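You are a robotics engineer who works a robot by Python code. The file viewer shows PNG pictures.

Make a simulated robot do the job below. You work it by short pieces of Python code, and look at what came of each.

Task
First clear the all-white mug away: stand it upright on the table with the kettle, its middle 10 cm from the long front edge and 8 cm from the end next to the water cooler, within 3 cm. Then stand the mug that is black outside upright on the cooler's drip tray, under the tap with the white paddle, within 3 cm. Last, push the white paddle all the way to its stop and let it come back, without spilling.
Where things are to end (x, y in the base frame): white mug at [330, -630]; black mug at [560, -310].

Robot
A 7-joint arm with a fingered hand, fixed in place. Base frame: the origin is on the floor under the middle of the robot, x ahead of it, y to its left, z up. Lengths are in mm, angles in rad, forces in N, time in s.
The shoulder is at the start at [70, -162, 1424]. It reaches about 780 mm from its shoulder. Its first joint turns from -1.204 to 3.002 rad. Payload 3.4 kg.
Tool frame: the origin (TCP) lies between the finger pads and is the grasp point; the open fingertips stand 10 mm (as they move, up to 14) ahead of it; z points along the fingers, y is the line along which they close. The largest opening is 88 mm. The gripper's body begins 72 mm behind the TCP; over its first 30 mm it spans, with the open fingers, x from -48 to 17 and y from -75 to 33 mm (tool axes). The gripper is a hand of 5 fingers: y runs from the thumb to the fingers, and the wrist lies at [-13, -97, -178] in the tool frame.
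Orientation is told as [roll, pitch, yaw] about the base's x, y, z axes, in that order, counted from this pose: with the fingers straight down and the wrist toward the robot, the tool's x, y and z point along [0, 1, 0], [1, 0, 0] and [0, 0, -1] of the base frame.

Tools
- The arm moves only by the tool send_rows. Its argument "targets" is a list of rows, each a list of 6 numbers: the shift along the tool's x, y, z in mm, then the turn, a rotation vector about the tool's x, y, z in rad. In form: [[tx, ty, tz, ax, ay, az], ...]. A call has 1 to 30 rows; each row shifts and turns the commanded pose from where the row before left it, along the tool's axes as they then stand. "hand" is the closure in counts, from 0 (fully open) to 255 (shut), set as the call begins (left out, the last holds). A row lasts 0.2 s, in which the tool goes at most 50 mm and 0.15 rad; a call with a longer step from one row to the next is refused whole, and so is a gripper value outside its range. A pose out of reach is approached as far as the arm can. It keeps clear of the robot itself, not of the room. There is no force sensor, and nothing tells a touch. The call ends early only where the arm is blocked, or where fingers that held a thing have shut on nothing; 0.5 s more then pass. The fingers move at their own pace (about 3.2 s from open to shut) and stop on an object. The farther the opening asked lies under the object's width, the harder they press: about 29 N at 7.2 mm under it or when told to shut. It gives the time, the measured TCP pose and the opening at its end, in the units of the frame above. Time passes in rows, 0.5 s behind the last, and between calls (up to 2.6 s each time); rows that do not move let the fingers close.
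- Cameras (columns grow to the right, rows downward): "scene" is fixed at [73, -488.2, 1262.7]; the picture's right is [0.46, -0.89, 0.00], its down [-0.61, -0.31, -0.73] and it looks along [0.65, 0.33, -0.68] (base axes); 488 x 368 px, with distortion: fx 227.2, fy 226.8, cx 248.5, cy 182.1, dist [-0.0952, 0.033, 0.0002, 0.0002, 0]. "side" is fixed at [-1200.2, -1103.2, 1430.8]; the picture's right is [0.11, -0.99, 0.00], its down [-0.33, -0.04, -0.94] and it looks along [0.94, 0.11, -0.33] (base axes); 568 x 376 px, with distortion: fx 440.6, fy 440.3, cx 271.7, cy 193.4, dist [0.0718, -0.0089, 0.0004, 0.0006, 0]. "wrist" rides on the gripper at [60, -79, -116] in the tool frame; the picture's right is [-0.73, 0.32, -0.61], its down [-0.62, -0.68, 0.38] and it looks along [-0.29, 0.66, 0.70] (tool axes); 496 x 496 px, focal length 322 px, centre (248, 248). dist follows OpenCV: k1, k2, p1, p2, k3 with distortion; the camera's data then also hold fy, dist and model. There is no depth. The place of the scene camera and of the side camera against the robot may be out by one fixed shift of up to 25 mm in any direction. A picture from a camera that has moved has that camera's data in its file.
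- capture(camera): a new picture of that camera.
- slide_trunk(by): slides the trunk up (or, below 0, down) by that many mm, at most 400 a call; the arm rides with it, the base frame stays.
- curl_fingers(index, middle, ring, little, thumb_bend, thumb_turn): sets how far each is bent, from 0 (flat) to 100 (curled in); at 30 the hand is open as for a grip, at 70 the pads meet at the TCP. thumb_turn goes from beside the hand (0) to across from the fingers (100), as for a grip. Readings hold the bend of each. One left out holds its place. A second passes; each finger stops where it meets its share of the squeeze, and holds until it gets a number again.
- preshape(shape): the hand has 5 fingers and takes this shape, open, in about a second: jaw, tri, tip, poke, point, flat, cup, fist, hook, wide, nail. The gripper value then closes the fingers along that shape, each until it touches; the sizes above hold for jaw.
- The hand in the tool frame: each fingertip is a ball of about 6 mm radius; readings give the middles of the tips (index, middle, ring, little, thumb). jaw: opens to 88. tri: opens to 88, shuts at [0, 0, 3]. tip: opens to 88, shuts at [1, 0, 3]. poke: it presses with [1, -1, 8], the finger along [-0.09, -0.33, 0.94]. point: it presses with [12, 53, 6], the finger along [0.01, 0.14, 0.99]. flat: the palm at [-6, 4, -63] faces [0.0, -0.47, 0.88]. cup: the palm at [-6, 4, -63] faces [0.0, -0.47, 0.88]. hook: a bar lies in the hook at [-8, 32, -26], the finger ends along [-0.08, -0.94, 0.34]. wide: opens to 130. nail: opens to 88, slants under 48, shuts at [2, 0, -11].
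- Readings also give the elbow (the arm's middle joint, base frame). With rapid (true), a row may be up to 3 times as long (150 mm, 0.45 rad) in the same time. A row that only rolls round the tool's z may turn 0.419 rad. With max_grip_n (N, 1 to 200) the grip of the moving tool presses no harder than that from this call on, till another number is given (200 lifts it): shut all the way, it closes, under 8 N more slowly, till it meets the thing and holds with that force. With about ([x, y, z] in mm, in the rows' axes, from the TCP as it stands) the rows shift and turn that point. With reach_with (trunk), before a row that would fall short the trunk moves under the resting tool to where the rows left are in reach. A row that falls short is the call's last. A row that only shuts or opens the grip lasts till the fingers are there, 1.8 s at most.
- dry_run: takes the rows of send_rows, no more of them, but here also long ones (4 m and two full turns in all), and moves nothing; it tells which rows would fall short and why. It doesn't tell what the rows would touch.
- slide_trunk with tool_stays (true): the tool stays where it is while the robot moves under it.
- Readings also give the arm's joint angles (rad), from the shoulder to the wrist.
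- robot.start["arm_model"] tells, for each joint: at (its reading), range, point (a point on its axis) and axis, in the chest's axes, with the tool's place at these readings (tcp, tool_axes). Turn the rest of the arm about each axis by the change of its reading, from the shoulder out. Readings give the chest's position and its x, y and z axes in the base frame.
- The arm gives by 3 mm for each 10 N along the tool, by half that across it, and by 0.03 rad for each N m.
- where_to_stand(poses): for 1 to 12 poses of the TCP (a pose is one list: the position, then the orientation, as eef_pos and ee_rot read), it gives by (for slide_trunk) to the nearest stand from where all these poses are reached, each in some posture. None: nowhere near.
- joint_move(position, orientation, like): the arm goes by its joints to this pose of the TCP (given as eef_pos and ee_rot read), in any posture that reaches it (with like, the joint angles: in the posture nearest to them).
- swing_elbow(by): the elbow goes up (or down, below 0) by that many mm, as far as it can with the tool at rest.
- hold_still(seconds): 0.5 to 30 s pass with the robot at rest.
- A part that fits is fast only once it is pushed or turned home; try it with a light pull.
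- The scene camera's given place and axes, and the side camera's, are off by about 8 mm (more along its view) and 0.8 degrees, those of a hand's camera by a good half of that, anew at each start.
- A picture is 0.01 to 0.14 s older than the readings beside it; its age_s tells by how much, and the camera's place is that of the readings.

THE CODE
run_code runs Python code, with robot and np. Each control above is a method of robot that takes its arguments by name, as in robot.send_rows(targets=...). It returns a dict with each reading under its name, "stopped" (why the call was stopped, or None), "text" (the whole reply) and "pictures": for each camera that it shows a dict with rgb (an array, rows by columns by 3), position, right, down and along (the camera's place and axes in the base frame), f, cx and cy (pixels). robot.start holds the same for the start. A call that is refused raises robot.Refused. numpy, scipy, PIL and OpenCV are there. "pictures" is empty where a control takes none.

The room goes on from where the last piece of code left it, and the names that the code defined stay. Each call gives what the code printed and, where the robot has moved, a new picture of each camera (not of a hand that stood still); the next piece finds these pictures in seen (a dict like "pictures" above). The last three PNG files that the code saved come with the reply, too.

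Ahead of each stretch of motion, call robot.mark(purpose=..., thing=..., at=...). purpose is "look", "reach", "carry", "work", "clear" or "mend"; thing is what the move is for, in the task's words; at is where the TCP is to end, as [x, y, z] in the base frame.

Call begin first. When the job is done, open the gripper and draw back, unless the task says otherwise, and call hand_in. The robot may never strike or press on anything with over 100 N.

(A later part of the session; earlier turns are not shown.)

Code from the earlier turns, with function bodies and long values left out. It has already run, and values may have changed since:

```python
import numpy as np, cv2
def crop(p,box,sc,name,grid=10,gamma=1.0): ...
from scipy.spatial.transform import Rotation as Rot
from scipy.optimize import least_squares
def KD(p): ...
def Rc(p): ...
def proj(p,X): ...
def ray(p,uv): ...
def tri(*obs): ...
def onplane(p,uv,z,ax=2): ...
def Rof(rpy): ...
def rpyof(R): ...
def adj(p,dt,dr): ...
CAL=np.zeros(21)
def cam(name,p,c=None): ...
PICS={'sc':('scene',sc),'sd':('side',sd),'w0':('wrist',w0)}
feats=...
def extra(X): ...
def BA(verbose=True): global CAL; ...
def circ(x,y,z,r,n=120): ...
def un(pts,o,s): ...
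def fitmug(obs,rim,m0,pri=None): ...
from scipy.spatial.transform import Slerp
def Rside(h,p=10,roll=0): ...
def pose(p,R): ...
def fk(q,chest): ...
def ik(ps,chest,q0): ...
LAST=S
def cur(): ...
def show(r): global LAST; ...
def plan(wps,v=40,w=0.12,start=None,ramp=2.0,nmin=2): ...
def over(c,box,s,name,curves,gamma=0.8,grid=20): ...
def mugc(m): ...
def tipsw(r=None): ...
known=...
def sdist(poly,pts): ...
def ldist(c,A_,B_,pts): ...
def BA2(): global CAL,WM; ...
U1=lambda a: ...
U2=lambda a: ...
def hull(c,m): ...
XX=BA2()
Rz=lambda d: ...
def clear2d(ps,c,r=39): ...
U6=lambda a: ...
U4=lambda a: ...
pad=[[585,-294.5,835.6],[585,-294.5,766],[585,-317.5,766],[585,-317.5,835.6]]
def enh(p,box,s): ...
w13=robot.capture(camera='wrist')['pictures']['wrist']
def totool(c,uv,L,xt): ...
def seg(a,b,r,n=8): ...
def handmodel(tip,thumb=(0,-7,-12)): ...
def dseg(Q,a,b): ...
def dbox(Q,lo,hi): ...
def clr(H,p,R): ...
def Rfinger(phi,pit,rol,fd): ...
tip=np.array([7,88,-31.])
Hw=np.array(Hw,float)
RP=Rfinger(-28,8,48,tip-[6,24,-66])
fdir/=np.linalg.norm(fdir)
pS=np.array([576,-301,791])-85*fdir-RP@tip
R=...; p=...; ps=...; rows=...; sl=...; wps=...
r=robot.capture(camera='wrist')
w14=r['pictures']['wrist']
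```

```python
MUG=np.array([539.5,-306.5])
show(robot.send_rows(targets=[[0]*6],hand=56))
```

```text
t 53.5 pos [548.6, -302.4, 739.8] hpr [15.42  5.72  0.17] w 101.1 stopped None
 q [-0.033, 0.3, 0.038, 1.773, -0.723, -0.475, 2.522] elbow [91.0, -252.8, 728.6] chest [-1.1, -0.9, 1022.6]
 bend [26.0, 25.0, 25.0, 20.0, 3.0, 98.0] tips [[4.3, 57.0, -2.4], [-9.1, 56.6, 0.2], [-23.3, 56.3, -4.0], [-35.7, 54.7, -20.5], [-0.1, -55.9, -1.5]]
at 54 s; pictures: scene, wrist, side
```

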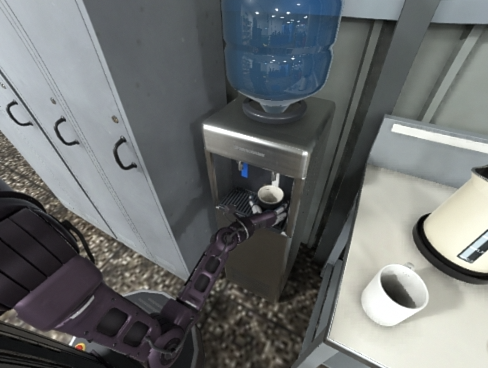

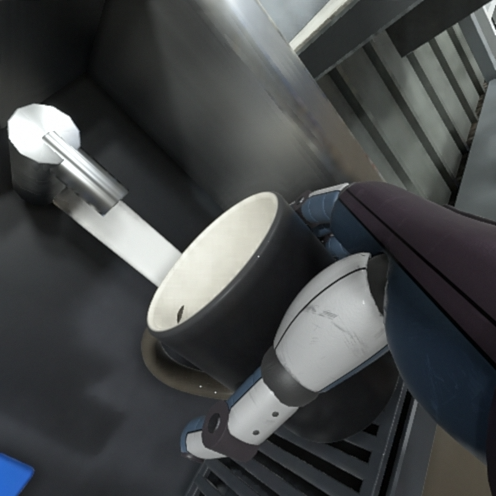

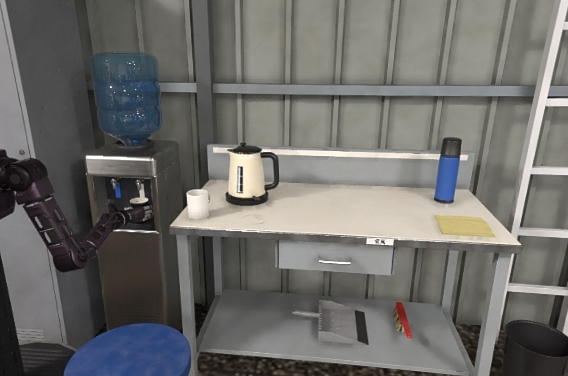

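```python
p,R=cur();sl=Slerp([0,1],Rot.from_matrix([R,RP]))
wps=[(p+[-35,1.5,3],R),(p+[-81,8,22],sl(.06).as_matrix()),(p+[-93,41,64],sl(.45).as_matrix()),(pS,RP)]
rows,ps=plan(wps,v=24,w=0.12,ramp=2.5)
t=robot.dry_run(targets=rows)['text'];print(t)
if t.startswith('every'):
    robot.mark(purpose='clear',thing='black mug',at=pS.round().tolist())
    show(robot.send_rows(targets=rows))
    if LAST['stopped'] is None and np.linalg.norm(cur()[0]-pS)<6:
        robot.mark(purpose='reach',thing='white paddle',at=(pS+85*fdir).round().tolist())
        show(robot.curl_fingers(index=0,middle=100,ring=100,little=100,thumb_bend=85))
```

```text
every row is in reach
fingertips at the last pose, as now bent (base frame): [[506.0, -233.0, 833.0], [512.0, -224.0, 824.0], [512.0, -215.0, 813.0], [501.0, -208.0, 795.0], [442.0, -156.0, 883.0]]
t 61.2 pos [476.0, -192.9, 858.1] hpr [ 18.07 -35.    36.12] w 102.3 stopped None
 q [-0.204, -0.037, 0.031, 2.194, -0.574, -0.286, 2.904] elbow [33.8, -150.3, 714.7] chest [-1.5, -1.0, 1022.4]
 bend [26.0, 25.0, 25.0, 20.0, 3.0, 99.0] tips [[4.3, 57.0, -2.4], [-10.2, 57.4, -0.4], [-23.3, 56.3, -4.0], [-35.7, 54.7, -20.5], [-0.5, -57.0, -3.0]]
t 62.8 pos [475.3, -191.7, 857.0] hpr [ 18.07 -35.    36.12] w 54.8 stopped None
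 q [-0.206, -0.038, 0.033, 2.192, -0.574, -0.283, 2.902] elbow [33.8, -150.3, 714.7] chest [-1.5, -1.0, 1022.4]
 bend [0.0, 72.0, 72.0, 66.0, 85.0, 99.0] tips [[9.9, 81.2, -20.9], [-9.0, 7.9, -4.8], [-22.9, 5.8, -5.5], [-36.8, 11.9, -9.9], [6.9, 12.5, -5.4]]
at 63 s; pictures: scene, wrist, side
```

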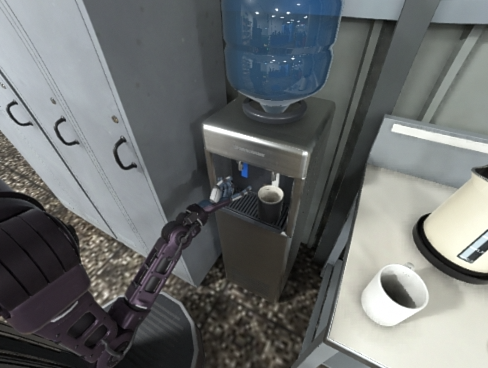

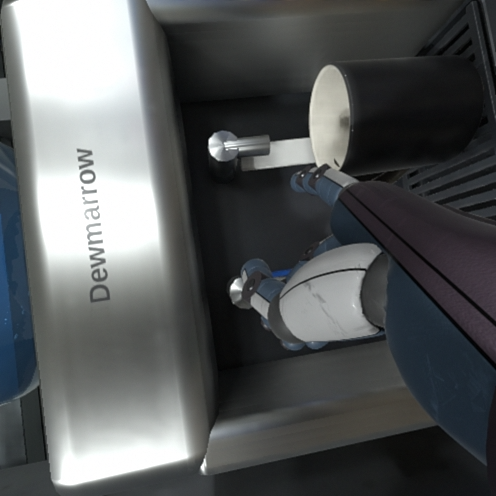

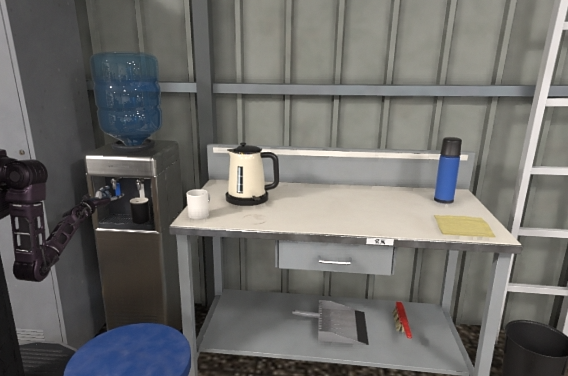

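```python
r=robot.dry_run(targets=[[0]*6]);print(r['text'],r.keys())
import re,json
tw=np.array(json.loads(r['text'].split('(base frame): ')[1].split('\n')[0]));p,R=cur();print(((tw-p)@R).round())
w15=robot.capture(camera='wrist')['pictures']['wrist'];sc15=robot.capture(camera='scene')['pictures']['scene'];sd15=robot.capture(camera='side')['pictures']['side']
padf=[[581,-294.5,835.6],[581,-294.5,766],[581,-316.5,766],[581,-316.5,835.6]]
mc=mugc([*MUG,680,775,38.6])
over(cam('wrist',w15),(180,30,496,380),3,'a.png',mc+[circ(*XX['wsp'],7),padf]+list(tw),gamma=.6)
over(cam('scene',sc15),(170,150,300,240),8,'b.png',list(tw)+[p+R@[6,24,-66],p+R@[60,-79,-116]]+mc+[padf],gamma=.6)
over(cam('side',sd15),(70,160,165,235),11,'c.png',list(tw)+[p+R@[6,24,-66],p+R@[60,-79,-116]],gamma=.6)
```

```text
every row is in reach
fingertips at the last pose, as now bent (base frame): [[504.0, -258.0, 813.0], [438.0, -195.0, 828.0], [436.0, -186.0, 817.0], [436.0, -180.0, 809.0], [476.0, -211.0, 849.0]] dict_keys(['stopped', 'text', 'every row is in reach', 'fingertips at the last pose, as now bent (base frame)', 'pictures'])
[[ 10.  82. -20.]
 [ -7.  -5. -47.]
 [-20.  -7. -52.]
 [-30.  -7. -55.]
 [  8.  17.  -9.]]
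at 69 s; pictures: scene, wrist, side, a.png, b.png, c.png
```

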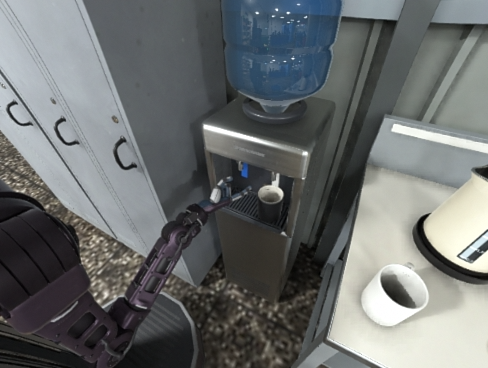

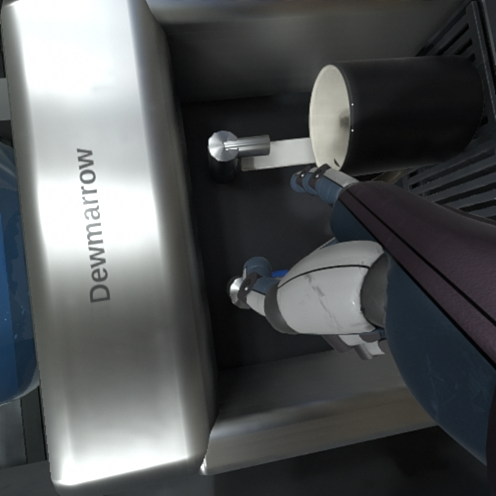

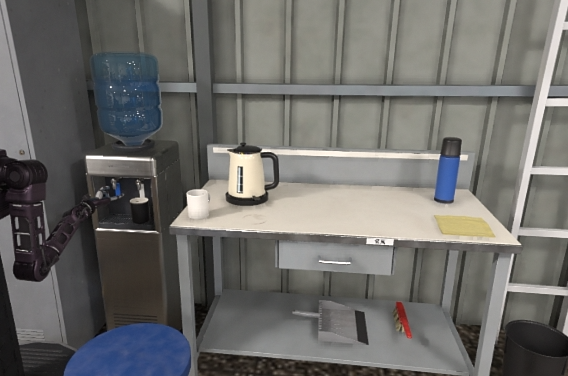

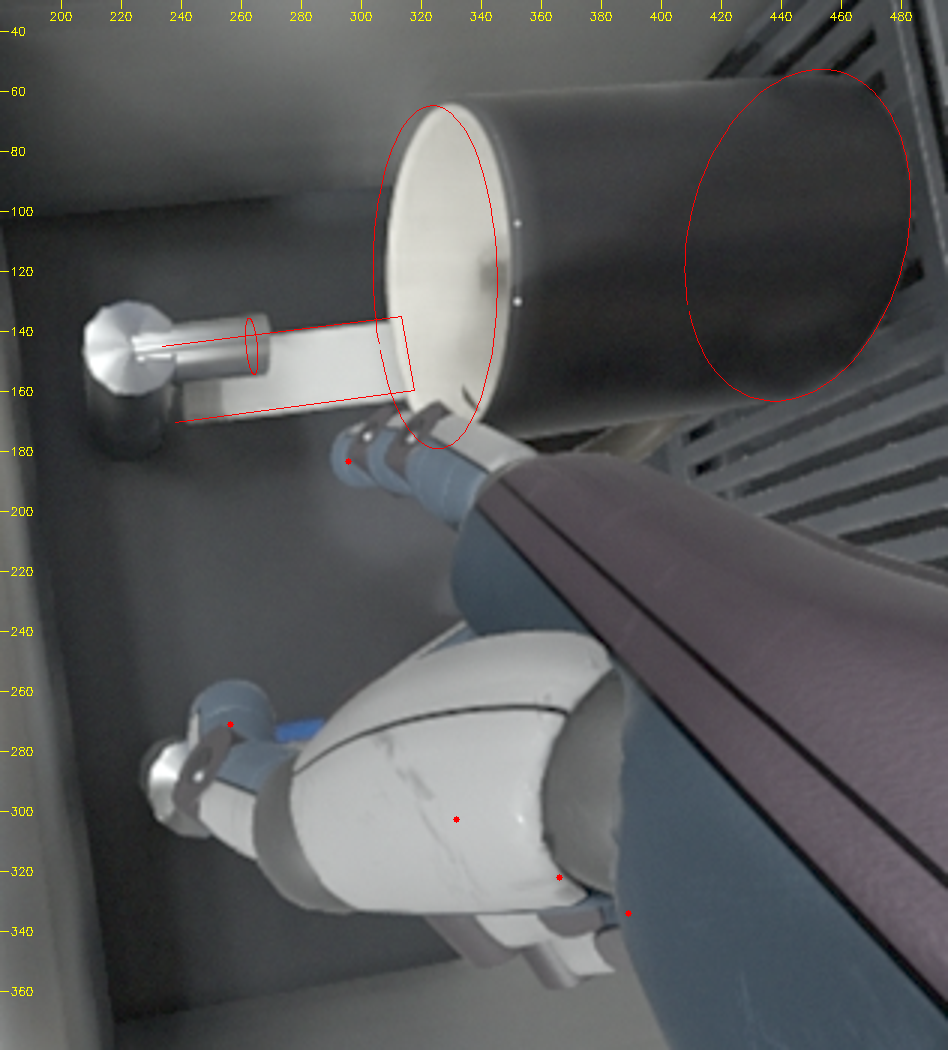

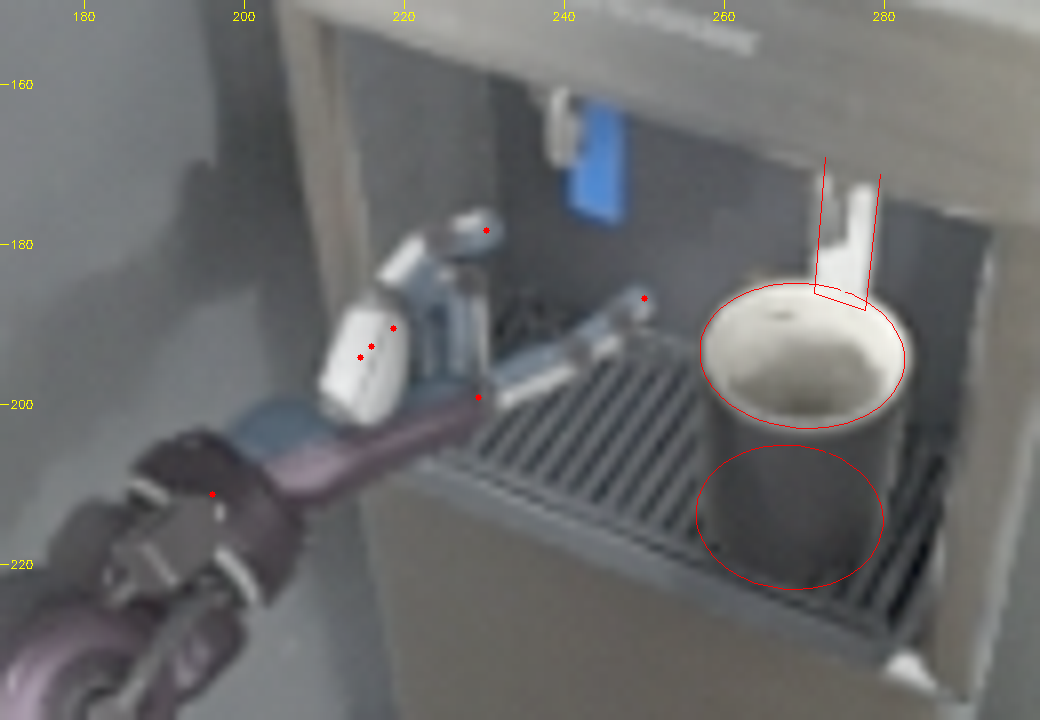

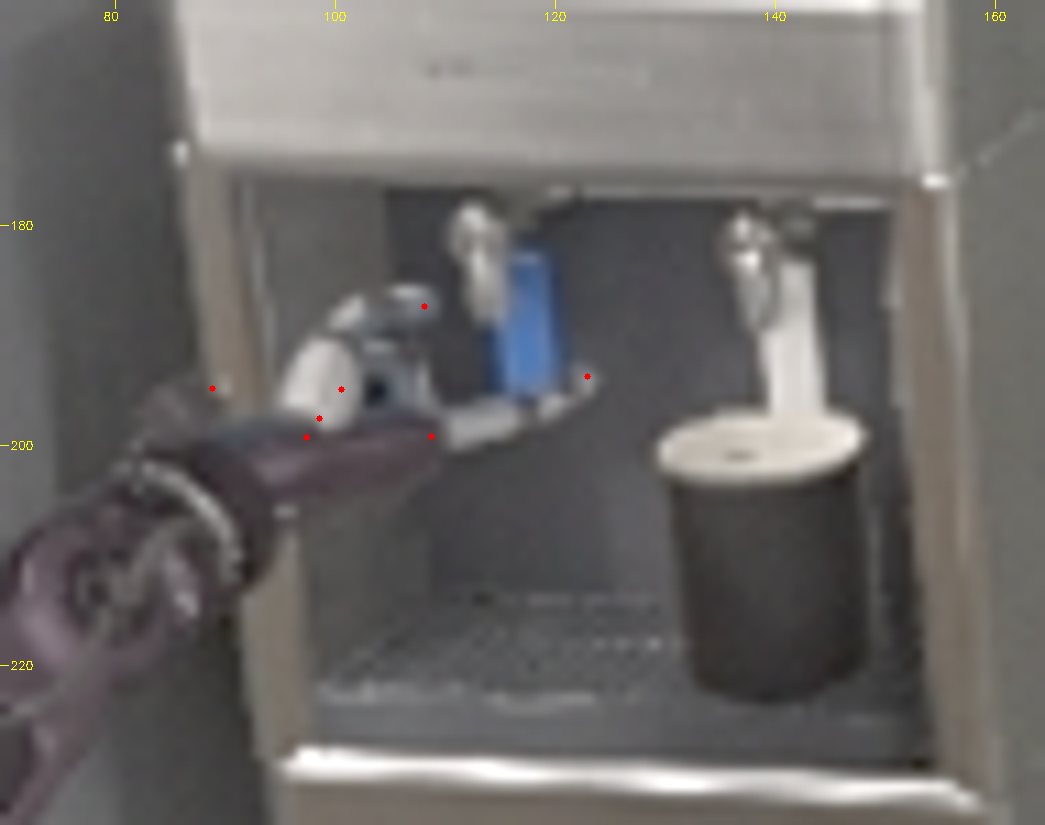

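```python
PICS['w13']=('wrist',w13);PICS['w15']=('wrist',w15)
U13=lambda a:un(a,(0,60),3);U15=lambda a:un(a,(180,30),3);US=lambda a:un(a,(170,150),8);UD=lambda a:un(a,(70,160),11)
feats['tfr']+=[('w4',U4((659,62))),('w5',U4((649,54)))];feats['tbr']+=[('w4',U4((312,370))),('w5',U4((304,362)))]
feats['wsp']+=[('w9',U2((342.5,441.5))),('w13',U13((343,438.5))),('w15',U15((265,345)))]
feats['tapf']+=[('w9',U2((167,273))),('w13',U13((127,231))),('w15',U15((130,348)))]
feats['btc']+=[('w9',U2((263,85)))];feats['bpr']+=[('w9',U2((136,1115)))]
feats['tfl'][0]=('sc',un((103,648),(310,230),6));feats['tfl'][1]=('sd',(169.6,225.0))
feats['wpbr']=[('sc',un((668,585),(195,115),8))];XX['wpbr']=np.array([581,-316,766.])
known=[k for k in known if k[0] in('sc','sd')]
known+=[('sc',tw[0],US((640,300)),.8),('sd',tw[0],UD((586,382)),.7),('w15',tw[0],U15((358,458)),3),('sc',tw[4],US((484,230)),.8),('sd',tw[4],UD((420,306)),.7),('w15',tw[4],U15((234,718)),3)]
def extra(X):
    return [(X['tfl'][2]-X['tbl'][2]),(X['tfl'][2]-X['tfr'][2]),(X['tfl'][2]-X['tbr'][2]),(X['tfl'][0]-X['tfr'][0])/3,(X['tbl'][0]-X['tbr'][0])/3,(X['tfl'][1]-X['tbl'][1])/3,(X['tfr'][1]-X['tbr'][1])/3,
      X['lf'][2]/10,X['bpl'][2]-X['bpr'][2],X['wpbr'][2]-X['bpr'][2],X['wpbr'][0]-X['bpr'][0],X['wsp'][2]-X['bsp'][2],X['h1'][0]-X['h2'][0],X['h1'][1]-X['h2'][1],(X['tfl'][0]-230)/5,(X['tfl'][1]+550)/5]
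def BA3():
    names=list(feats);wk=sorted({k for n in names for k,_ in feats[n] if k[0]=='w'});N=21+3*len(names)
    x0=np.concatenate([CAL]+[XX[n] for n in names]+[np.zeros(6*len(wk))])
    sig=np.array([14]*3+[6]*3+[.01]*3+[6]*3+[.01]*3+[3]*3+[.006]*3);sn=np.tile([.8]*3+[.002]*3,len(wk))
    def cams(x):
        C={k:cam(*PICS[k],x[:21]) for k in wk+['sc','sd']}
        for i,k in enumerate(wk): C[k]=adj(C[k],x[N+6*i:N+6*i+3],x[N+6*i+3:N+6*i+6])
        return C
    def res(x,pr=False):
        C=cams(x);X={n:x[21+3*i:24+3*i] for i,n in enumerate(names)};r=list(x[:21]/sig)+list(x[N:]/sn)
        for k,Xk,uv,s in known:
            e=(proj(C[k],Xk)[0]-uv); r+=list(e/s)
            if pr: print(k,e.round(1),end='; ')
        for n in names:
            es=[proj(C[k],X[n])[0]-uv for k,uv in feats[n]]
            for e in es: r+=list(e/0.7)
            if pr: print(n,X[n].round(1),np.abs(es).max().round(1))
        return np.array(r+extra(X))
    s=least_squares(res,x0,x_scale=np.concatenate([sig,np.ones(N-21)*10,sn]),loss='soft_l1',f_scale=2,max_nfev=30)
    res(s.x,True);print(s.x[:21]);print(wk,s.x[N:].reshape(-1,6))
    return s.x[:21],{n:s.x[21+3*i:24+3*i] for i,n in enumerate(names)}
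CALold=CAL.copy();CAL,XX=BA3();C={k:cam(*v) for k,v in PICS.items()}
p,R=cur()
for n,a,b_ in[('pip',(580,352),(525,420)),('dip',(622,325),(565,402)),('mcp',(487,397),(440,438)),('th ip',(437,243),(372,308)),('th mcp',(378,297),(330,335))]:
    X,e=tri((C['sc'],US(a)),(C['sd'],UD(b_)));print(n,(R.T@(X-p)).round(),e,totool(C['sc'],US(a),LAST,7))
for n,a in[('pip pin',(412,438)),('dip pin',(367,436)),('thumb pin',(198,776))]: print(n,totool(C['w15'],U15(a),LAST,15))
BM3=fitmug([('w15',U15([(470,95),(600,87),(720,79),(386,260),(405,155),(400,375),(520,437),(660,418)])),('sc',US([(698,352),(805,282),(913,355),(705,480),(795,590)])),('sd',UD([(657,452),(866,435),(690,670),(780,705),(680,560)]))],[('w15',U15([(511,260),(495,160),(500,385)])),('sc',US([(805,432)])),('sd',UD([(760,483)]))],[540,-306,680,775,38.6],lambda m:[m[3]-m[2]-95,m[4]-38.6])
```

```text
sc [0.4 0.4]; sc [-0.2 -0.7]; sc [-0.5 -0.3]; sc [-0.9  0. ]; sd [0.4 0.3]; sd [ 0.1 -0. ]; sd [-0.3  0.1]; sd [-0.1 -0.1]; sc [ 0.  -0.2]; sc [-0.2 -0.7]; sc [ 0.4 -0.3]; sd [-0.  -0.5]; w15 [-1.   0.1]; sc [ 0.2 -0.1]; sd [ 0.2 -0. ]; w15 [-1.9  1. ]; bpl [ 583.1 -184.3  764.8] 0.7
bpr [ 584.  -206.2  764.8] 0.6
wsp [ 563.9 -305.2  814. ] 0.8
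bsp [ 559.9 -194.5  814.3] 0.3
tfl [ 232.4 -552.7  800.1] 0.4
tbl [ 800.6 -552.7  800.3] 0.6
tfr [  233.6 -1747.9   799.7] 0.4
tbr [  799.4 -1749.5   800.5] 0.6
lock [ 387.8   73.5 1005.7] 0.6
h1 [387.8  71.7 948.7] 0.4
h2 [387.9  71.3 859.1] 0.2
lf [399.5  20.6  -2.3] 0.3
wptl [ 590.2 -294.5  834.2] 0.1
tapf [ 557.2 -305.4  849.2] 0.5
btc [ 617.7 -372.7  877. ] 0.6
mark [ 568.7 -300.1  757.3] 0.1
wpbr [ 584.1 -317.   764.9] 0.2
[ 9.365 13.332  6.153  2.56   2.094  0.447 -0.005  0.005  0.001 -0.875
  0.148  0.658  0.     0.001  0.006 -1.83  -2.42  -3.061 -0.003 -0.002
 -0.001]
['w0', 'w1', 'w13', 'w15', 'w2', 'w4', 'w5', 'w9'] [[ 0.103 -0.094  0.144  0.    -0.    -0.   ]
 [-0.126 -0.809  1.08  -0.002  0.    -0.   ]
 [-0.095 -0.117 -0.018  0.    -0.    -0.   ]
 [ 0.189  0.434 -0.025  0.001 -0.    -0.   ]
 [ 0.355  0.901 -0.147  0.001 -0.     0.   ]
 [ 0.033 -0.015  0.058 -0.     0.     0.   ]
 [-0.03   0.049 -0.043  0.    -0.001  0.   ]
 [-0.191 -0.052 -0.014 -0.001  0.     0.   ]]
pip [  4.  62. -43.] [[-0.2, -0.0], [0.2, -0.0]] [  7.  61. -44.]
dip [  5.  77. -31.] [[-0.2, -0.0], [0.1, -0.0]] [  7.  76. -31.]
mcp [  7.  28. -66.] [[-0.0, -0.0], [0.0, 0.0]] [  7.  28. -66.]
th ip [  9.  -1. -18.] [[-0.4, -0.1], [0.3, 0.0]] [  7.   0. -17.]
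th mcp [ 16. -21. -42.] [[0.1, 0.0], [-0.1, -0.0]] [  7. -18. -40.]
pip pin [ 15.  59. -44.]
dip pin [ 15.  75. -29.]
thumb pin [ 15.  -4. -20.]
[ 542.7 -309.   677.8  773.    39.2] [-0.1  0.4  0.8 -1.3 -0.9 -0.6  0.   0.9 -0.9 -0.3 -0.2  0.5 -1.2 -0.4
  0.   0.6 -0.3  0.9 -1.1 -1.1 -2.1 -0.7 -0.3  0.2  0.6]
at 69 s; pictures: none, as the robot has not moved
```

```python
tip=np.array([10,81.7,-20.5]);MUG=np.array([542.7,-308.5])
H=seg((7,28,-66),(7,60,-43),7,8)+seg((7,60,-43),(8,75,-30),6.5,6)+seg((8,75,-30),tip,6,4)+[[7,26,-66,10]]
for m,tp in[((-9,28,-65),(-7,-5,-47)),((-23,25,-66),(-20,-7,-52)),((-37,19,-70),(-30,-7,-55))]:
    m=np.array(m,float);pip=m+[0,-9,40];dip=pip+[0,-21,-5];H+=[list(m)+[10]]+seg(m,pip,8,5)+seg(pip,dip,8,3)+seg(dip,tp,7,3)
for x in(6,-9,-23,-37): H+=seg((x,15,-71),(x,-50,-106),12,6)
H+=seg((3,-25,-70),(9,-19,-45),13,3)+seg((9,-19,-41),(8,-2,-18),8,4)+seg((8,-2,-18),(8,17,-9),7.5,3)
H+=[[-13,-58,-120,31],[-13,-97,-178,45],[62,-85,-126,24]];H=np.array(H,float)
def clr(H,p,R):
    Q=H[:,:3]@R.T+p;r=H[:,3];hd=np.array([np.cos(.63),np.sin(.63)])
    d={'mug':np.hypot(np.maximum(np.linalg.norm(Q[:,:2]-MUG,axis=1)-39,0),np.maximum(Q[:,2]-773.5,0)),
    'handle':np.minimum(dseg(Q,[*(MUG+40*hd),756],[*(MUG+62*hd),753]),dseg(Q,[*(MUG+69*hd),746],[*(MUG+69*hd),710]))-7,
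    'stream':dseg(Q,[563.5,-305.3,700],[563.5,-305.3,814])-3,'spout':np.hypot(np.maximum(np.linalg.norm(Q[:,:2]-[563.5,-305.3],axis=1)-7.3,0),np.maximum(814-Q[:,2],0)),
    'tap':dbox(Q,[556,-321,834],[617,-290,865]),'btap':np.minimum(dbox(Q,[555,-210,834],[617,-179,865]),dbox(Q,[555,-202,814],[570,-187,850])),
    'bpad':dbox(Q,[583,-206,765],[590,-183,835]),'back':617-Q[:,0],'head':dbox(Q,[507,-400,876],[800,-100,980]),
    'left':dbox(Q,[507,-127,0],[800,-100,980]),'right':dbox(Q,[507,-400,0],[800,-373,980]),'tray':dbox(Q,[494,-372,0],[800,-128,678])}
    return {k:(v-r).min() for k,v in d.items()}
FD=np.array([1,64,35.])
out=[]
for phi in range(-50,-21,3):
  for pit in range(6,25,3):
    for rol in range(16,66,6):
      for z in(790,794):
        R=Rfinger(phi,pit,rol,FD);cs=[clr(H,np.array([x,-301,z+dz])-R@tip,R) for x,dz in((579,0),(589,1),(599,3))]
        c={k:round(min(a[k] for a in cs),1) for k in cs[0]}
        out.append((min(v+(7 if k in('stream','back') else 0) for k,v in c.items()),phi,pit,rol,z,c))
out.sort(key=lambda a:-a[0])
for o in out[:14]: print(float(o[0]),o[1:5],{k:float(v) for k,v in o[5].items() if v<25})
for x in(579,589,599): print({k:round(float(v),1) for k,v in clr(H,np.array([x,-301,794])-RP@tip,RP).items() if v<25})
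```

```text
7.5 (-38, 9, 40, 794) {'mug': 7.6, 'handle': 23.3, 'stream': 0.8, 'spout': 15.8, 'btap': 7.5, 'bpad': 7.5, 'back': 12.0}
7.4 (-38, 12, 34, 794) {'mug': 9.1, 'handle': 24.8, 'stream': 0.4, 'spout': 14.9, 'btap': 7.9, 'bpad': 9.6, 'back': 12.0}
7.4 (-38, 12, 40, 790) {'mug': 7.6, 'handle': 20.4, 'stream': 0.8, 'spout': 19.2, 'btap': 7.7, 'bpad': 7.4, 'back': 12.0}
7.4 (-38, 15, 34, 790) {'mug': 8.5, 'handle': 21.7, 'stream': 0.4, 'spout': 16.8, 'btap': 8.1, 'bpad': 9.7, 'back': 12.0}
7.0 (-23, 12, 64, 794) {'mug': 8.4, 'handle': 23.9, 'stream': 0.0, 'spout': 14.7, 'tap': 15.8, 'btap': 9.9, 'bpad': 23.7, 'back': 12.0, 'head': 19.2}
7.0 (-23, 15, 64, 790) {'mug': 7.5, 'handle': 20.9, 'stream': 0.0, 'spout': 16.6, 'tap': 14.8, 'btap': 8.9, 'bpad': 23.2, 'back': 12.0, 'head': 20.0}
7.0 (-23, 15, 64, 794) {'mug': 11.5, 'handle': 24.6, 'stream': 0.0, 'spout': 13.0, 'tap': 14.8, 'btap': 7.0, 'bpad': 23.2, 'back': 12.0, 'head': 16.0}
6.9 (-38, 12, 28, 794) {'mug': 8.3, 'stream': -0.1, 'spout': 13.9, 'btap': 7.9, 'bpad': 12.4, 'back': 12.0}
6.9 (-38, 15, 28, 790) {'mug': 8.3, 'handle': 22.2, 'stream': -0.1, 'spout': 15.8, 'btap': 8.4, 'bpad': 12.5, 'back': 12.0}
6.9 (-38, 15, 28, 794) {'mug': 11.5, 'stream': -0.1, 'spout': 12.6, 'btap': 8.3, 'bpad': 12.5, 'back': 12.0}
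6.9 (-38, 18, 28, 790) {'mug': 9.4, 'handle': 22.7, 'stream': -0.1, 'spout': 14.2, 'btap': 8.1, 'bpad': 12.5, 'back': 12.0}
6.8 (-35, 12, 34, 794) {'mug': 7.5, 'stream': -0.2, 'spout': 14.0, 'btap': 9.7, 'bpad': 13.6, 'back': 12.0}
6.8 (-35, 15, 34, 790) {'mug': 7.5, 'handle': 21.9, 'stream': -0.2, 'spout': 15.8, 'btap': 9.8, 'bpad': 13.7, 'back': 12.0}
6.6 (-32, 12, 40, 794) {'mug': 7.0, 'handle': 24.8, 'stream': -0.4, 'spout': 14.0, 'btap': 6.6, 'bpad': 15.4, 'back': 12.0}
{'mug': 4.7, 'handle': 23.8, 'stream': -0.5, 'spout': 15.8, 'btap': 23.2}
{'mug': 1.6, 'handle': 22.2, 'stream': 3.1, 'spout': 18.0, 'btap': 17.1, 'back': 22.0}
{'mug': 0.3, 'handle': 20.4, 'stream': 6.2, 'spout': 19.0, 'btap': 10.9, 'bpad': 18.8, 'back': 12.0}
at 69 s; pictures: none, as the robot has not moved
```

```python
out=[]
for phi in range(-42,-27,2):
  for pit in range(12,23,2):
    for rol in range(20,45,4):
      for z in(789,792):
        R=Rfinger(phi,pit,rol,FD);c=clr(H,np.array([602,-302,z])-R@tip,R)
        out.append((min(c[k] for k in('mug','btap','bpad','head','spout')),phi,pit,rol,z,c))
out.sort(key=lambda a:-a[0])
for o in out[:8]: print(round(float(o[0]),1),o[1:5],{k:round(float(v),1) for k,v in o[5].items() if v<25})
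RQ=Rfinger(-38,15,32,FD)
def tp(x,y,z,R=RQ): return (np.array([x,y,z],float)-R@tip,R)
wps=[tp(540,-276,802,Slerp([0,1],Rot.from_matrix([cur()[1],RQ]))(.75).as_matrix()),tp(572,-296.5,791)]
rows,ps=plan(wps,v=16,w=0.08)
rows2,ps2=plan([tp(578,-300,790.5),tp(590,-301,790.5),tp(602,-302,791)],start=wps[-1],v=7,ramp=1)
for a in ps+ps2: print((a[0]+a[1]@tip).round(),{k:round(v) for k,v in clr(H,*a).items() if v<22})
print(robot.dry_run(targets=rows+rows2)['text'])
```

```text
9.2 (-34, 22, 24, 792) {'mug': 9.2, 'stream': 6.8, 'spout': 10.1, 'tap': 22.6, 'btap': 10.0, 'bpad': 19.0, 'back': 9.0, 'head': 23.1}
9.0 (-36, 20, 28, 789) {'mug': 9.0, 'handle': 23.1, 'stream': 8.3, 'spout': 15.2, 'btap': 10.4, 'bpad': 13.9, 'back': 9.0}
9.0 (-36, 18, 28, 792) {'mug': 9.0, 'stream': 8.3, 'spout': 14.1, 'btap': 10.3, 'bpad': 13.9, 'back': 9.0}
8.9 (-36, 22, 20, 792) {'mug': 9.4, 'stream': 7.4, 'spout': 10.2, 'tap': 22.5, 'btap': 8.9, 'bpad': 18.6, 'back': 9.0, 'head': 24.7}
8.9 (-36, 20, 24, 792) {'mug': 8.9, 'stream': 7.9, 'spout': 12.1, 'btap': 9.5, 'bpad': 16.1, 'back': 9.0}
8.9 (-36, 22, 24, 789) {'mug': 8.9, 'handle': 24.4, 'stream': 7.8, 'spout': 13.2, 'btap': 9.7, 'bpad': 16.2, 'back': 9.0}
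8.9 (-36, 22, 24, 792) {'mug': 10.7, 'stream': 7.8, 'spout': 11.0, 'tap': 23.3, 'btap': 8.9, 'bpad': 16.2, 'back': 9.0, 'head': 23.1}
8.8 (-34, 20, 28, 792) {'mug': 8.8, 'stream': 7.2, 'spout': 12.0, 'btap': 9.3, 'bpad': 16.7, 'back': 9.0, 'head': 24.6}
[ 503. -258.  812.] {}
[ 505. -259.  812.] {}
[ 512. -262.  810.] {}
[ 521. -266.  808.] {}
[ 530. -271.  805.] {}
[ 541. -276.  802.] {'mug': 20}
[ 551. -282.  798.] {'mug': 17, 'stream': 17, 'spout': 18, 'btap': 18}
[ 562. -289.  795.] {'mug': 13, 'stream': 7, 'spout': 15, 'btap': 16}
[ 569. -295.  792.] {'mug': 11, 'stream': 3, 'spout': 17, 'btap': 14}
[ 572. -296.  791.] {'mug': 10, 'stream': 2, 'spout': 18, 'btap': 14}
[ 572. -296.  791.] {'mug': 10, 'stream': 2, 'spout': 18, 'btap': 14}
[ 574. -298.  791.] {'mug': 9, 'stream': 1, 'spout': 18, 'btap': 14}
[ 580. -300.  790.] {'mug': 9, 'handle': 22, 'stream': 1, 'spout': 18, 'btap': 13}
[ 586. -301.  790.] {'mug': 9, 'handle': 22, 'stream': 4, 'spout': 18, 'btap': 11, 'bpad': 20}
[ 593. -301.  791.] {'mug': 8, 'handle': 21, 'stream': 7, 'spout': 18, 'btap': 11, 'bpad': 15, 'back': 18}
[ 599. -302.  791.] {'mug': 7, 'stream': 9, 'spout': 18, 'btap': 10, 'bpad': 11, 'back': 12}
[ 602. -302.  791.] {'mug': 7, 'stream': 10, 'spout': 18, 'btap': 8, 'bpad': 9, 'back': 9}
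every row is in reach
fingertips at the last pose, as now bent (base frame): [[603.0, -302.0, 792.0], [549.0, -229.0, 811.0], [545.0, -221.0, 799.0], [544.0, -217.0, 791.0], [590.0, -246.0, 825.0]]
at 70 s; pictures: scene, wrist, side
```

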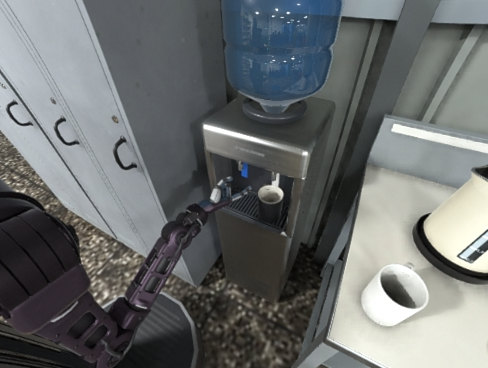

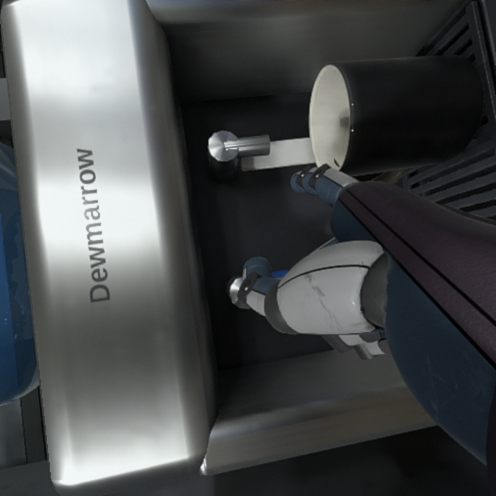

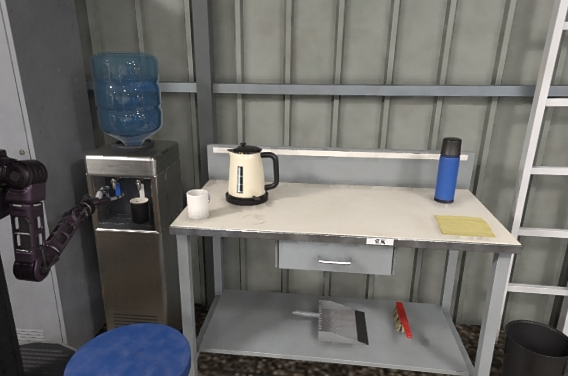

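```python
RQ=Rfinger(-37.5,18,30,FD)
def tp(x,y,z,R=None):
    R=RQ if R is None else R
    return (np.array([x,y,z],float)-R@tip,R)
wps=[tp(540,-276,802,Slerp([0,1],Rot.from_matrix([cur()[1],RQ]))(.72).as_matrix()),tp(571,-296,791)]
rows,ps=plan(wps,v=16,w=0.08)
print({k:round(min(clr(H,*a)[k] for a in ps)) for k in clr(H,*ps[0])})
t=robot.dry_run(targets=rows+plan([tp(603,-302,791)],start=wps[-1])[0])['text'];print(t)
if t.startswith('every'):
    robot.mark(purpose='reach',thing='white paddle',at=wps[-1][0].round().tolist())
    show(robot.send_rows(targets=rows));print(tipsw())
```

```text
{'mug': 10, 'handle': 24, 'stream': 2, 'spout': 15, 'tap': 31, 'btap': 14, 'bpad': 35, 'back': 40, 'head': 23, 'left': 47, 'right': 71, 'tray': 83}
every row is in reach
fingertips at the last pose, as now bent (base frame): [[604.0, -302.0, 792.0], [550.0, -230.0, 815.0], [546.0, -222.0, 804.0], [543.0, -218.0, 795.0], [592.0, -247.0, 827.0]]
t 72.0 pos [564.3, -221.0, 830.7] hpr [ 15.04 -15.38  31.86] w 50.5 stopped None
 q [0.08, 0.101, -0.012, 2.005, -0.431, -0.684, 2.648] elbow [124.2, -191.8, 716.0] chest [-1.0, -1.1, 1023.1]
 bend [0.0, 100.0, 100.0, 100.0, 93.0, 94.0] tips [[9.9, 81.2, -20.9], [-7.6, -5.6, -48.0], [-20.6, -8.4, -52.9], [-30.2, -7.7, -55.8], [8.0, 16.6, -9.8]]
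[[ 572.91  -295.508  791.935]
 [ 518.225 -224.298  814.596]
 [ 513.714 -215.941  804.076]
 [ 512.036 -211.76   795.089]
 [ 560.432 -241.01   826.203]]
at 72 s; pictures: scene, wrist, side
```

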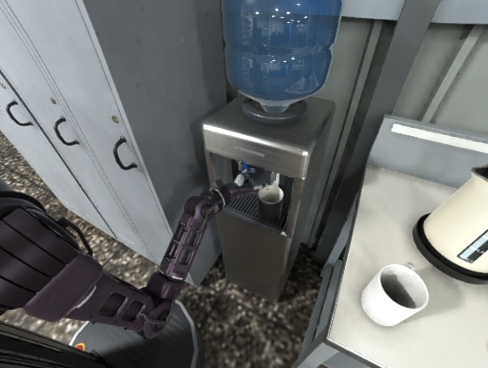

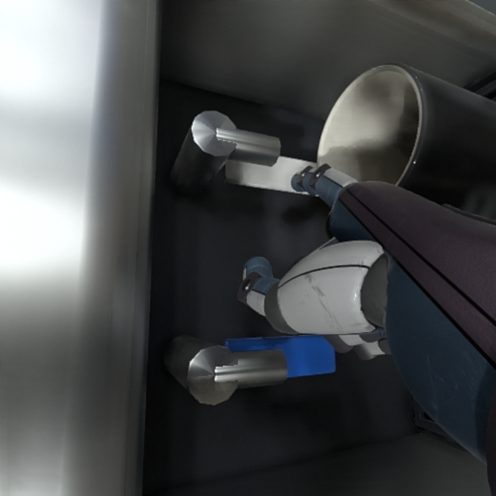

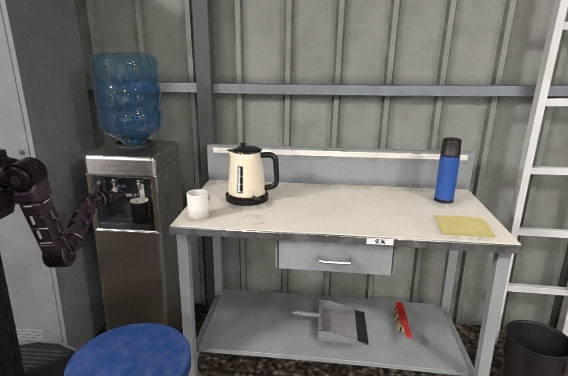

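```python
w16,sc16,sd16=seen['wrist'],seen['scene'],seen['side'];L16=LAST
def padm(a,hz=835,hx=587):
    Q=np.array([[584,-294.5,834],[584,-294.5,765],[584,-316.5,765],[584,-316.5,834],[584,-294.5,834],[590,-294.5,834],[590,-294.5,765],[584,-294.5,765]])-[hx,0,hz]
    return Q@Rot.from_euler('y',-a,degrees=True).as_matrix().T+[hx,0,hz]
mc=mugc([*MUG,678,773,39]);st=[[563.5,-305.3,814],[563.5,-305.3,760]]
over(cam('wrist',w16),(180,60,440,250),5,'a.png',mc[1:]+[circ(*XX['wsp'],7),padm(0),st,tipsw()[0]],gamma=.6)
over(cam('scene',sc16),(215,155,295,215),13,'b.png',list(tipsw()[[0,4]])+mc[1:]+[padm(0),st],gamma=.6)
over(cam('side',sd16),(95,170,160,215),15,'c.png',list(tipsw()[[0,4]])+[padm(0),st],gamma=.6)
```

```text
at 72 s; pictures: a.png, b.png, c.png
```

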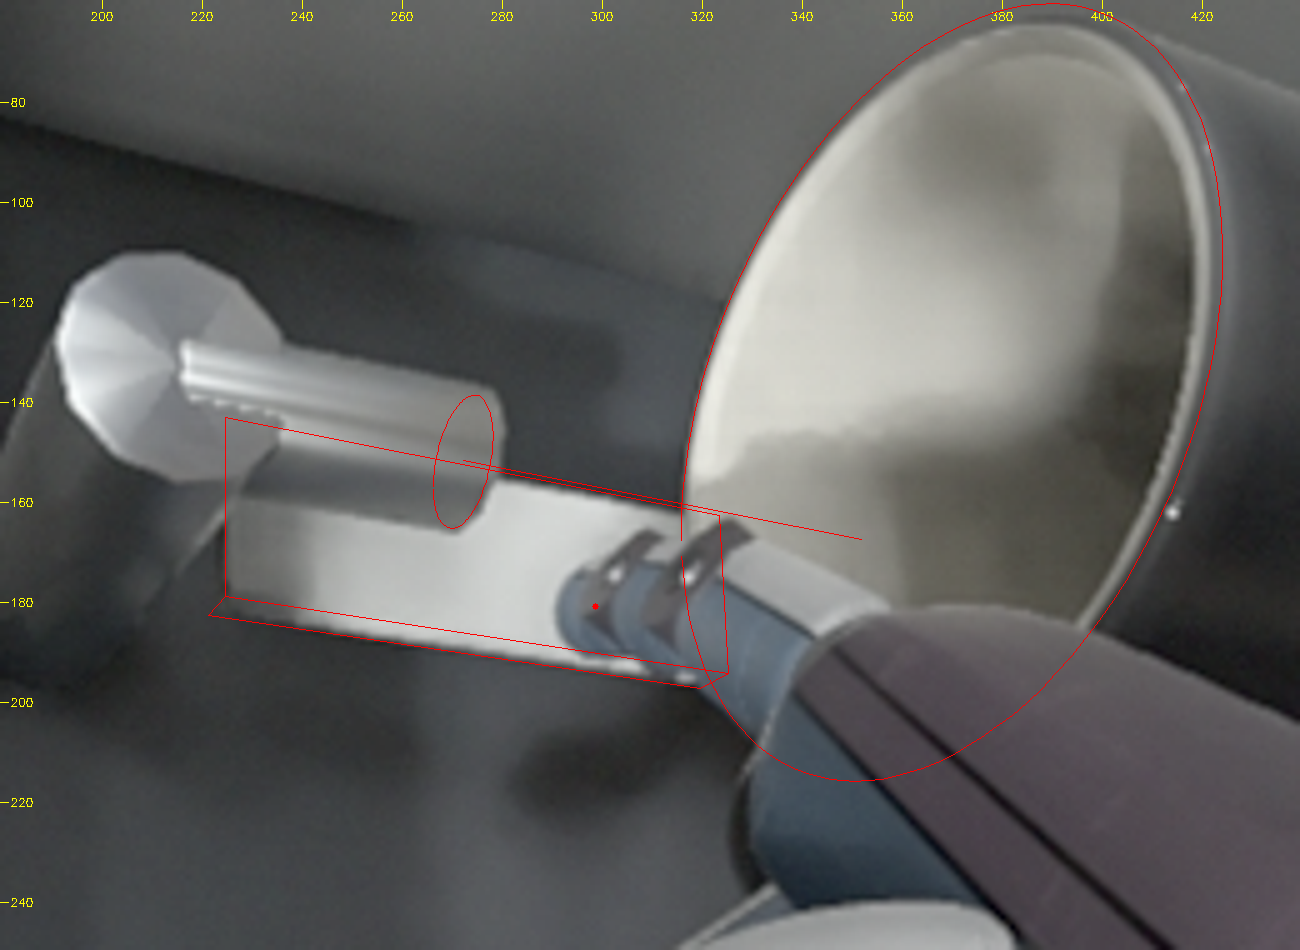

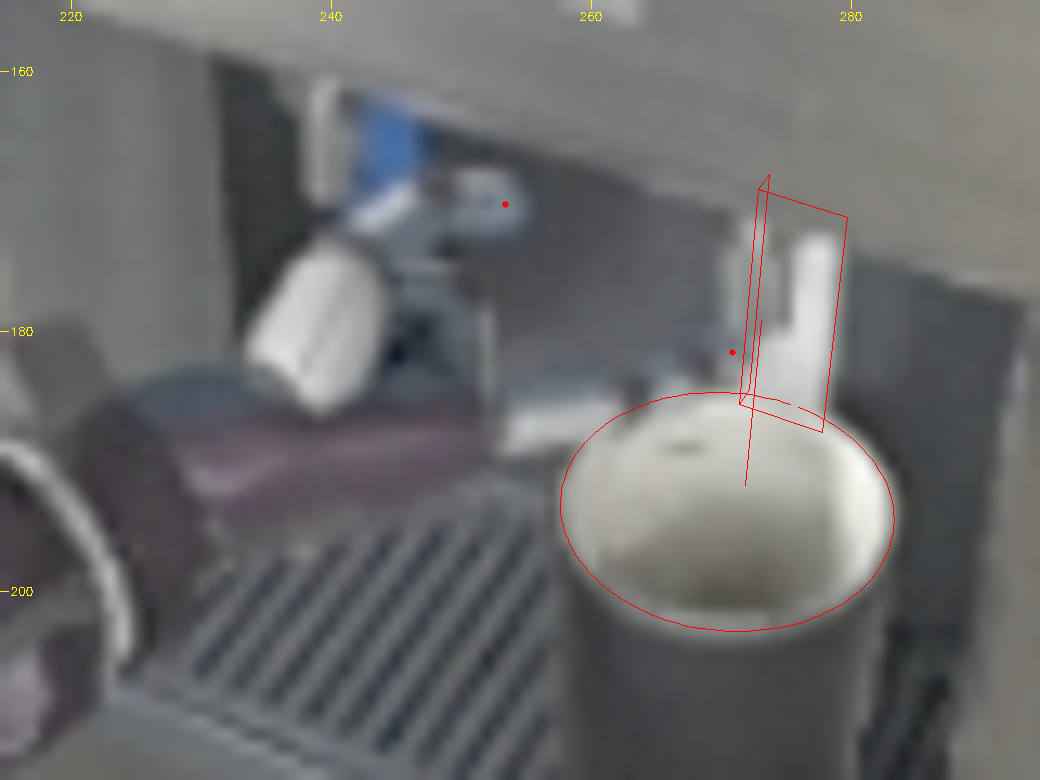

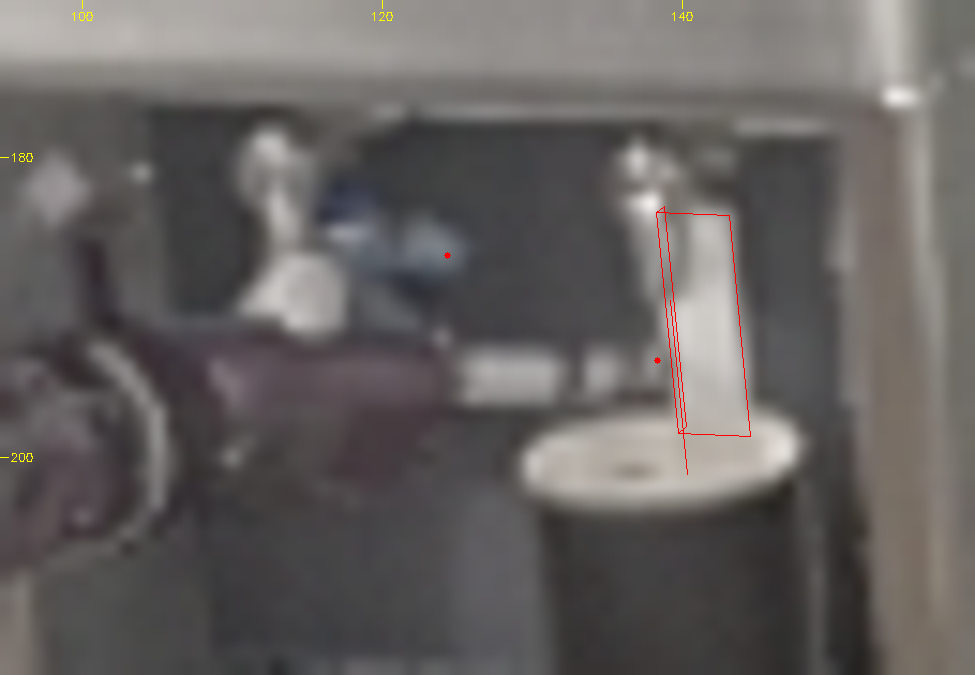

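```python
start=cur()
wps=[tp(578,-300.5,790.5),tp(590,-301.7,790.5),tp(602.5,-302.5,791)]
rows,ps=plan(wps,v=8,ramp=1)
back,_=plan([tp(590,-301.5,790.5),tp(578,-299.5,791),tp(568,-293,793)],start=wps[-1],v=13,ramp=1)
print(len(rows),len(back),{k:round(min(clr(H,*a)[k] for a in ps)) for k in clr(H,*ps[0])})
robot.mark(purpose='work',thing='white paddle',at=wps[-1][0].round().tolist())
r1=robot.send_rows(targets=rows)
try:
    w17=robot.capture(camera='wrist')['pictures']['wrist']
finally:
    r2=robot.send_rows(targets=back)
show(r1);print(tipsw());show(r2);print(tipsw())
over(cam('wrist',w17),(150,30,440,250),4,'a.png',mc[1:]+[circ(*XX['wsp'],7),padm(0),padm(20),tipsw(r1)[0]],gamma=.6)
crop(w17,(0,0,496,496),2,'b.png',0,.7)
```

```text
5 4 {'mug': 10, 'handle': 23, 'stream': 1, 'spout': 15, 'tap': 29, 'btap': 9, 'bpad': 11, 'back': 9, 'head': 27, 'left': 58, 'right': 64, 'tray': 83}
t 73.5 pos [590.2, -227.9, 830.2] hpr [ 13.74 -15.19  32.13] w 51.3 stopped None
 q [0.168, 0.098, -0.007, 1.894, -0.449, -0.674, 2.667] elbow [148.4, -194.7, 727.1] chest [0.1, -2.0, 1023.8]
 bend [0.0, 100.0, 100.0, 100.0, 93.0, 94.0] tips [[9.9, 81.2, -20.9], [-7.6, -5.6, -48.0], [-20.6, -8.4, -52.9], [-30.2, -7.7, -55.8], [8.0, 16.6, -9.8]]
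[[ 597.04  -302.436  791.137]
 [ 543.995 -230.151  814.288]
 [ 539.62  -221.662  803.818]
 [ 537.993 -217.413  794.853]
 [ 585.883 -247.806  825.65 ]]
t 75.9 pos [558.1, -218.2, 832.1] hpr [ 14.52 -15.24  31.78] w 53.5 stopped None
 q [0.07, 0.101, -0.024, 2.026, -0.456, -0.705, 2.665] elbow [119.6, -191.9, 715.2] chest [-0.0, -1.6, 1024.6]
 bend [0.0, 100.0, 100.0, 100.0, 93.0, 94.0] tips [[9.8, 82.8, -22.4], [-7.6, -5.6, -48.0], [-20.6, -8.4, -52.9], [-30.2, -7.7, -55.8], [8.0, 16.6, -9.8]]
[[ 565.091 -294.429  792.176]
 [ 511.964 -221.093  816.092]
 [ 507.512 -212.714  805.565]
 [ 505.857 -208.535  796.573]
 [ 554.034 -238.182  827.65 ]]
at 76 s; pictures: scene, wrist, side, a.png, b.png
```

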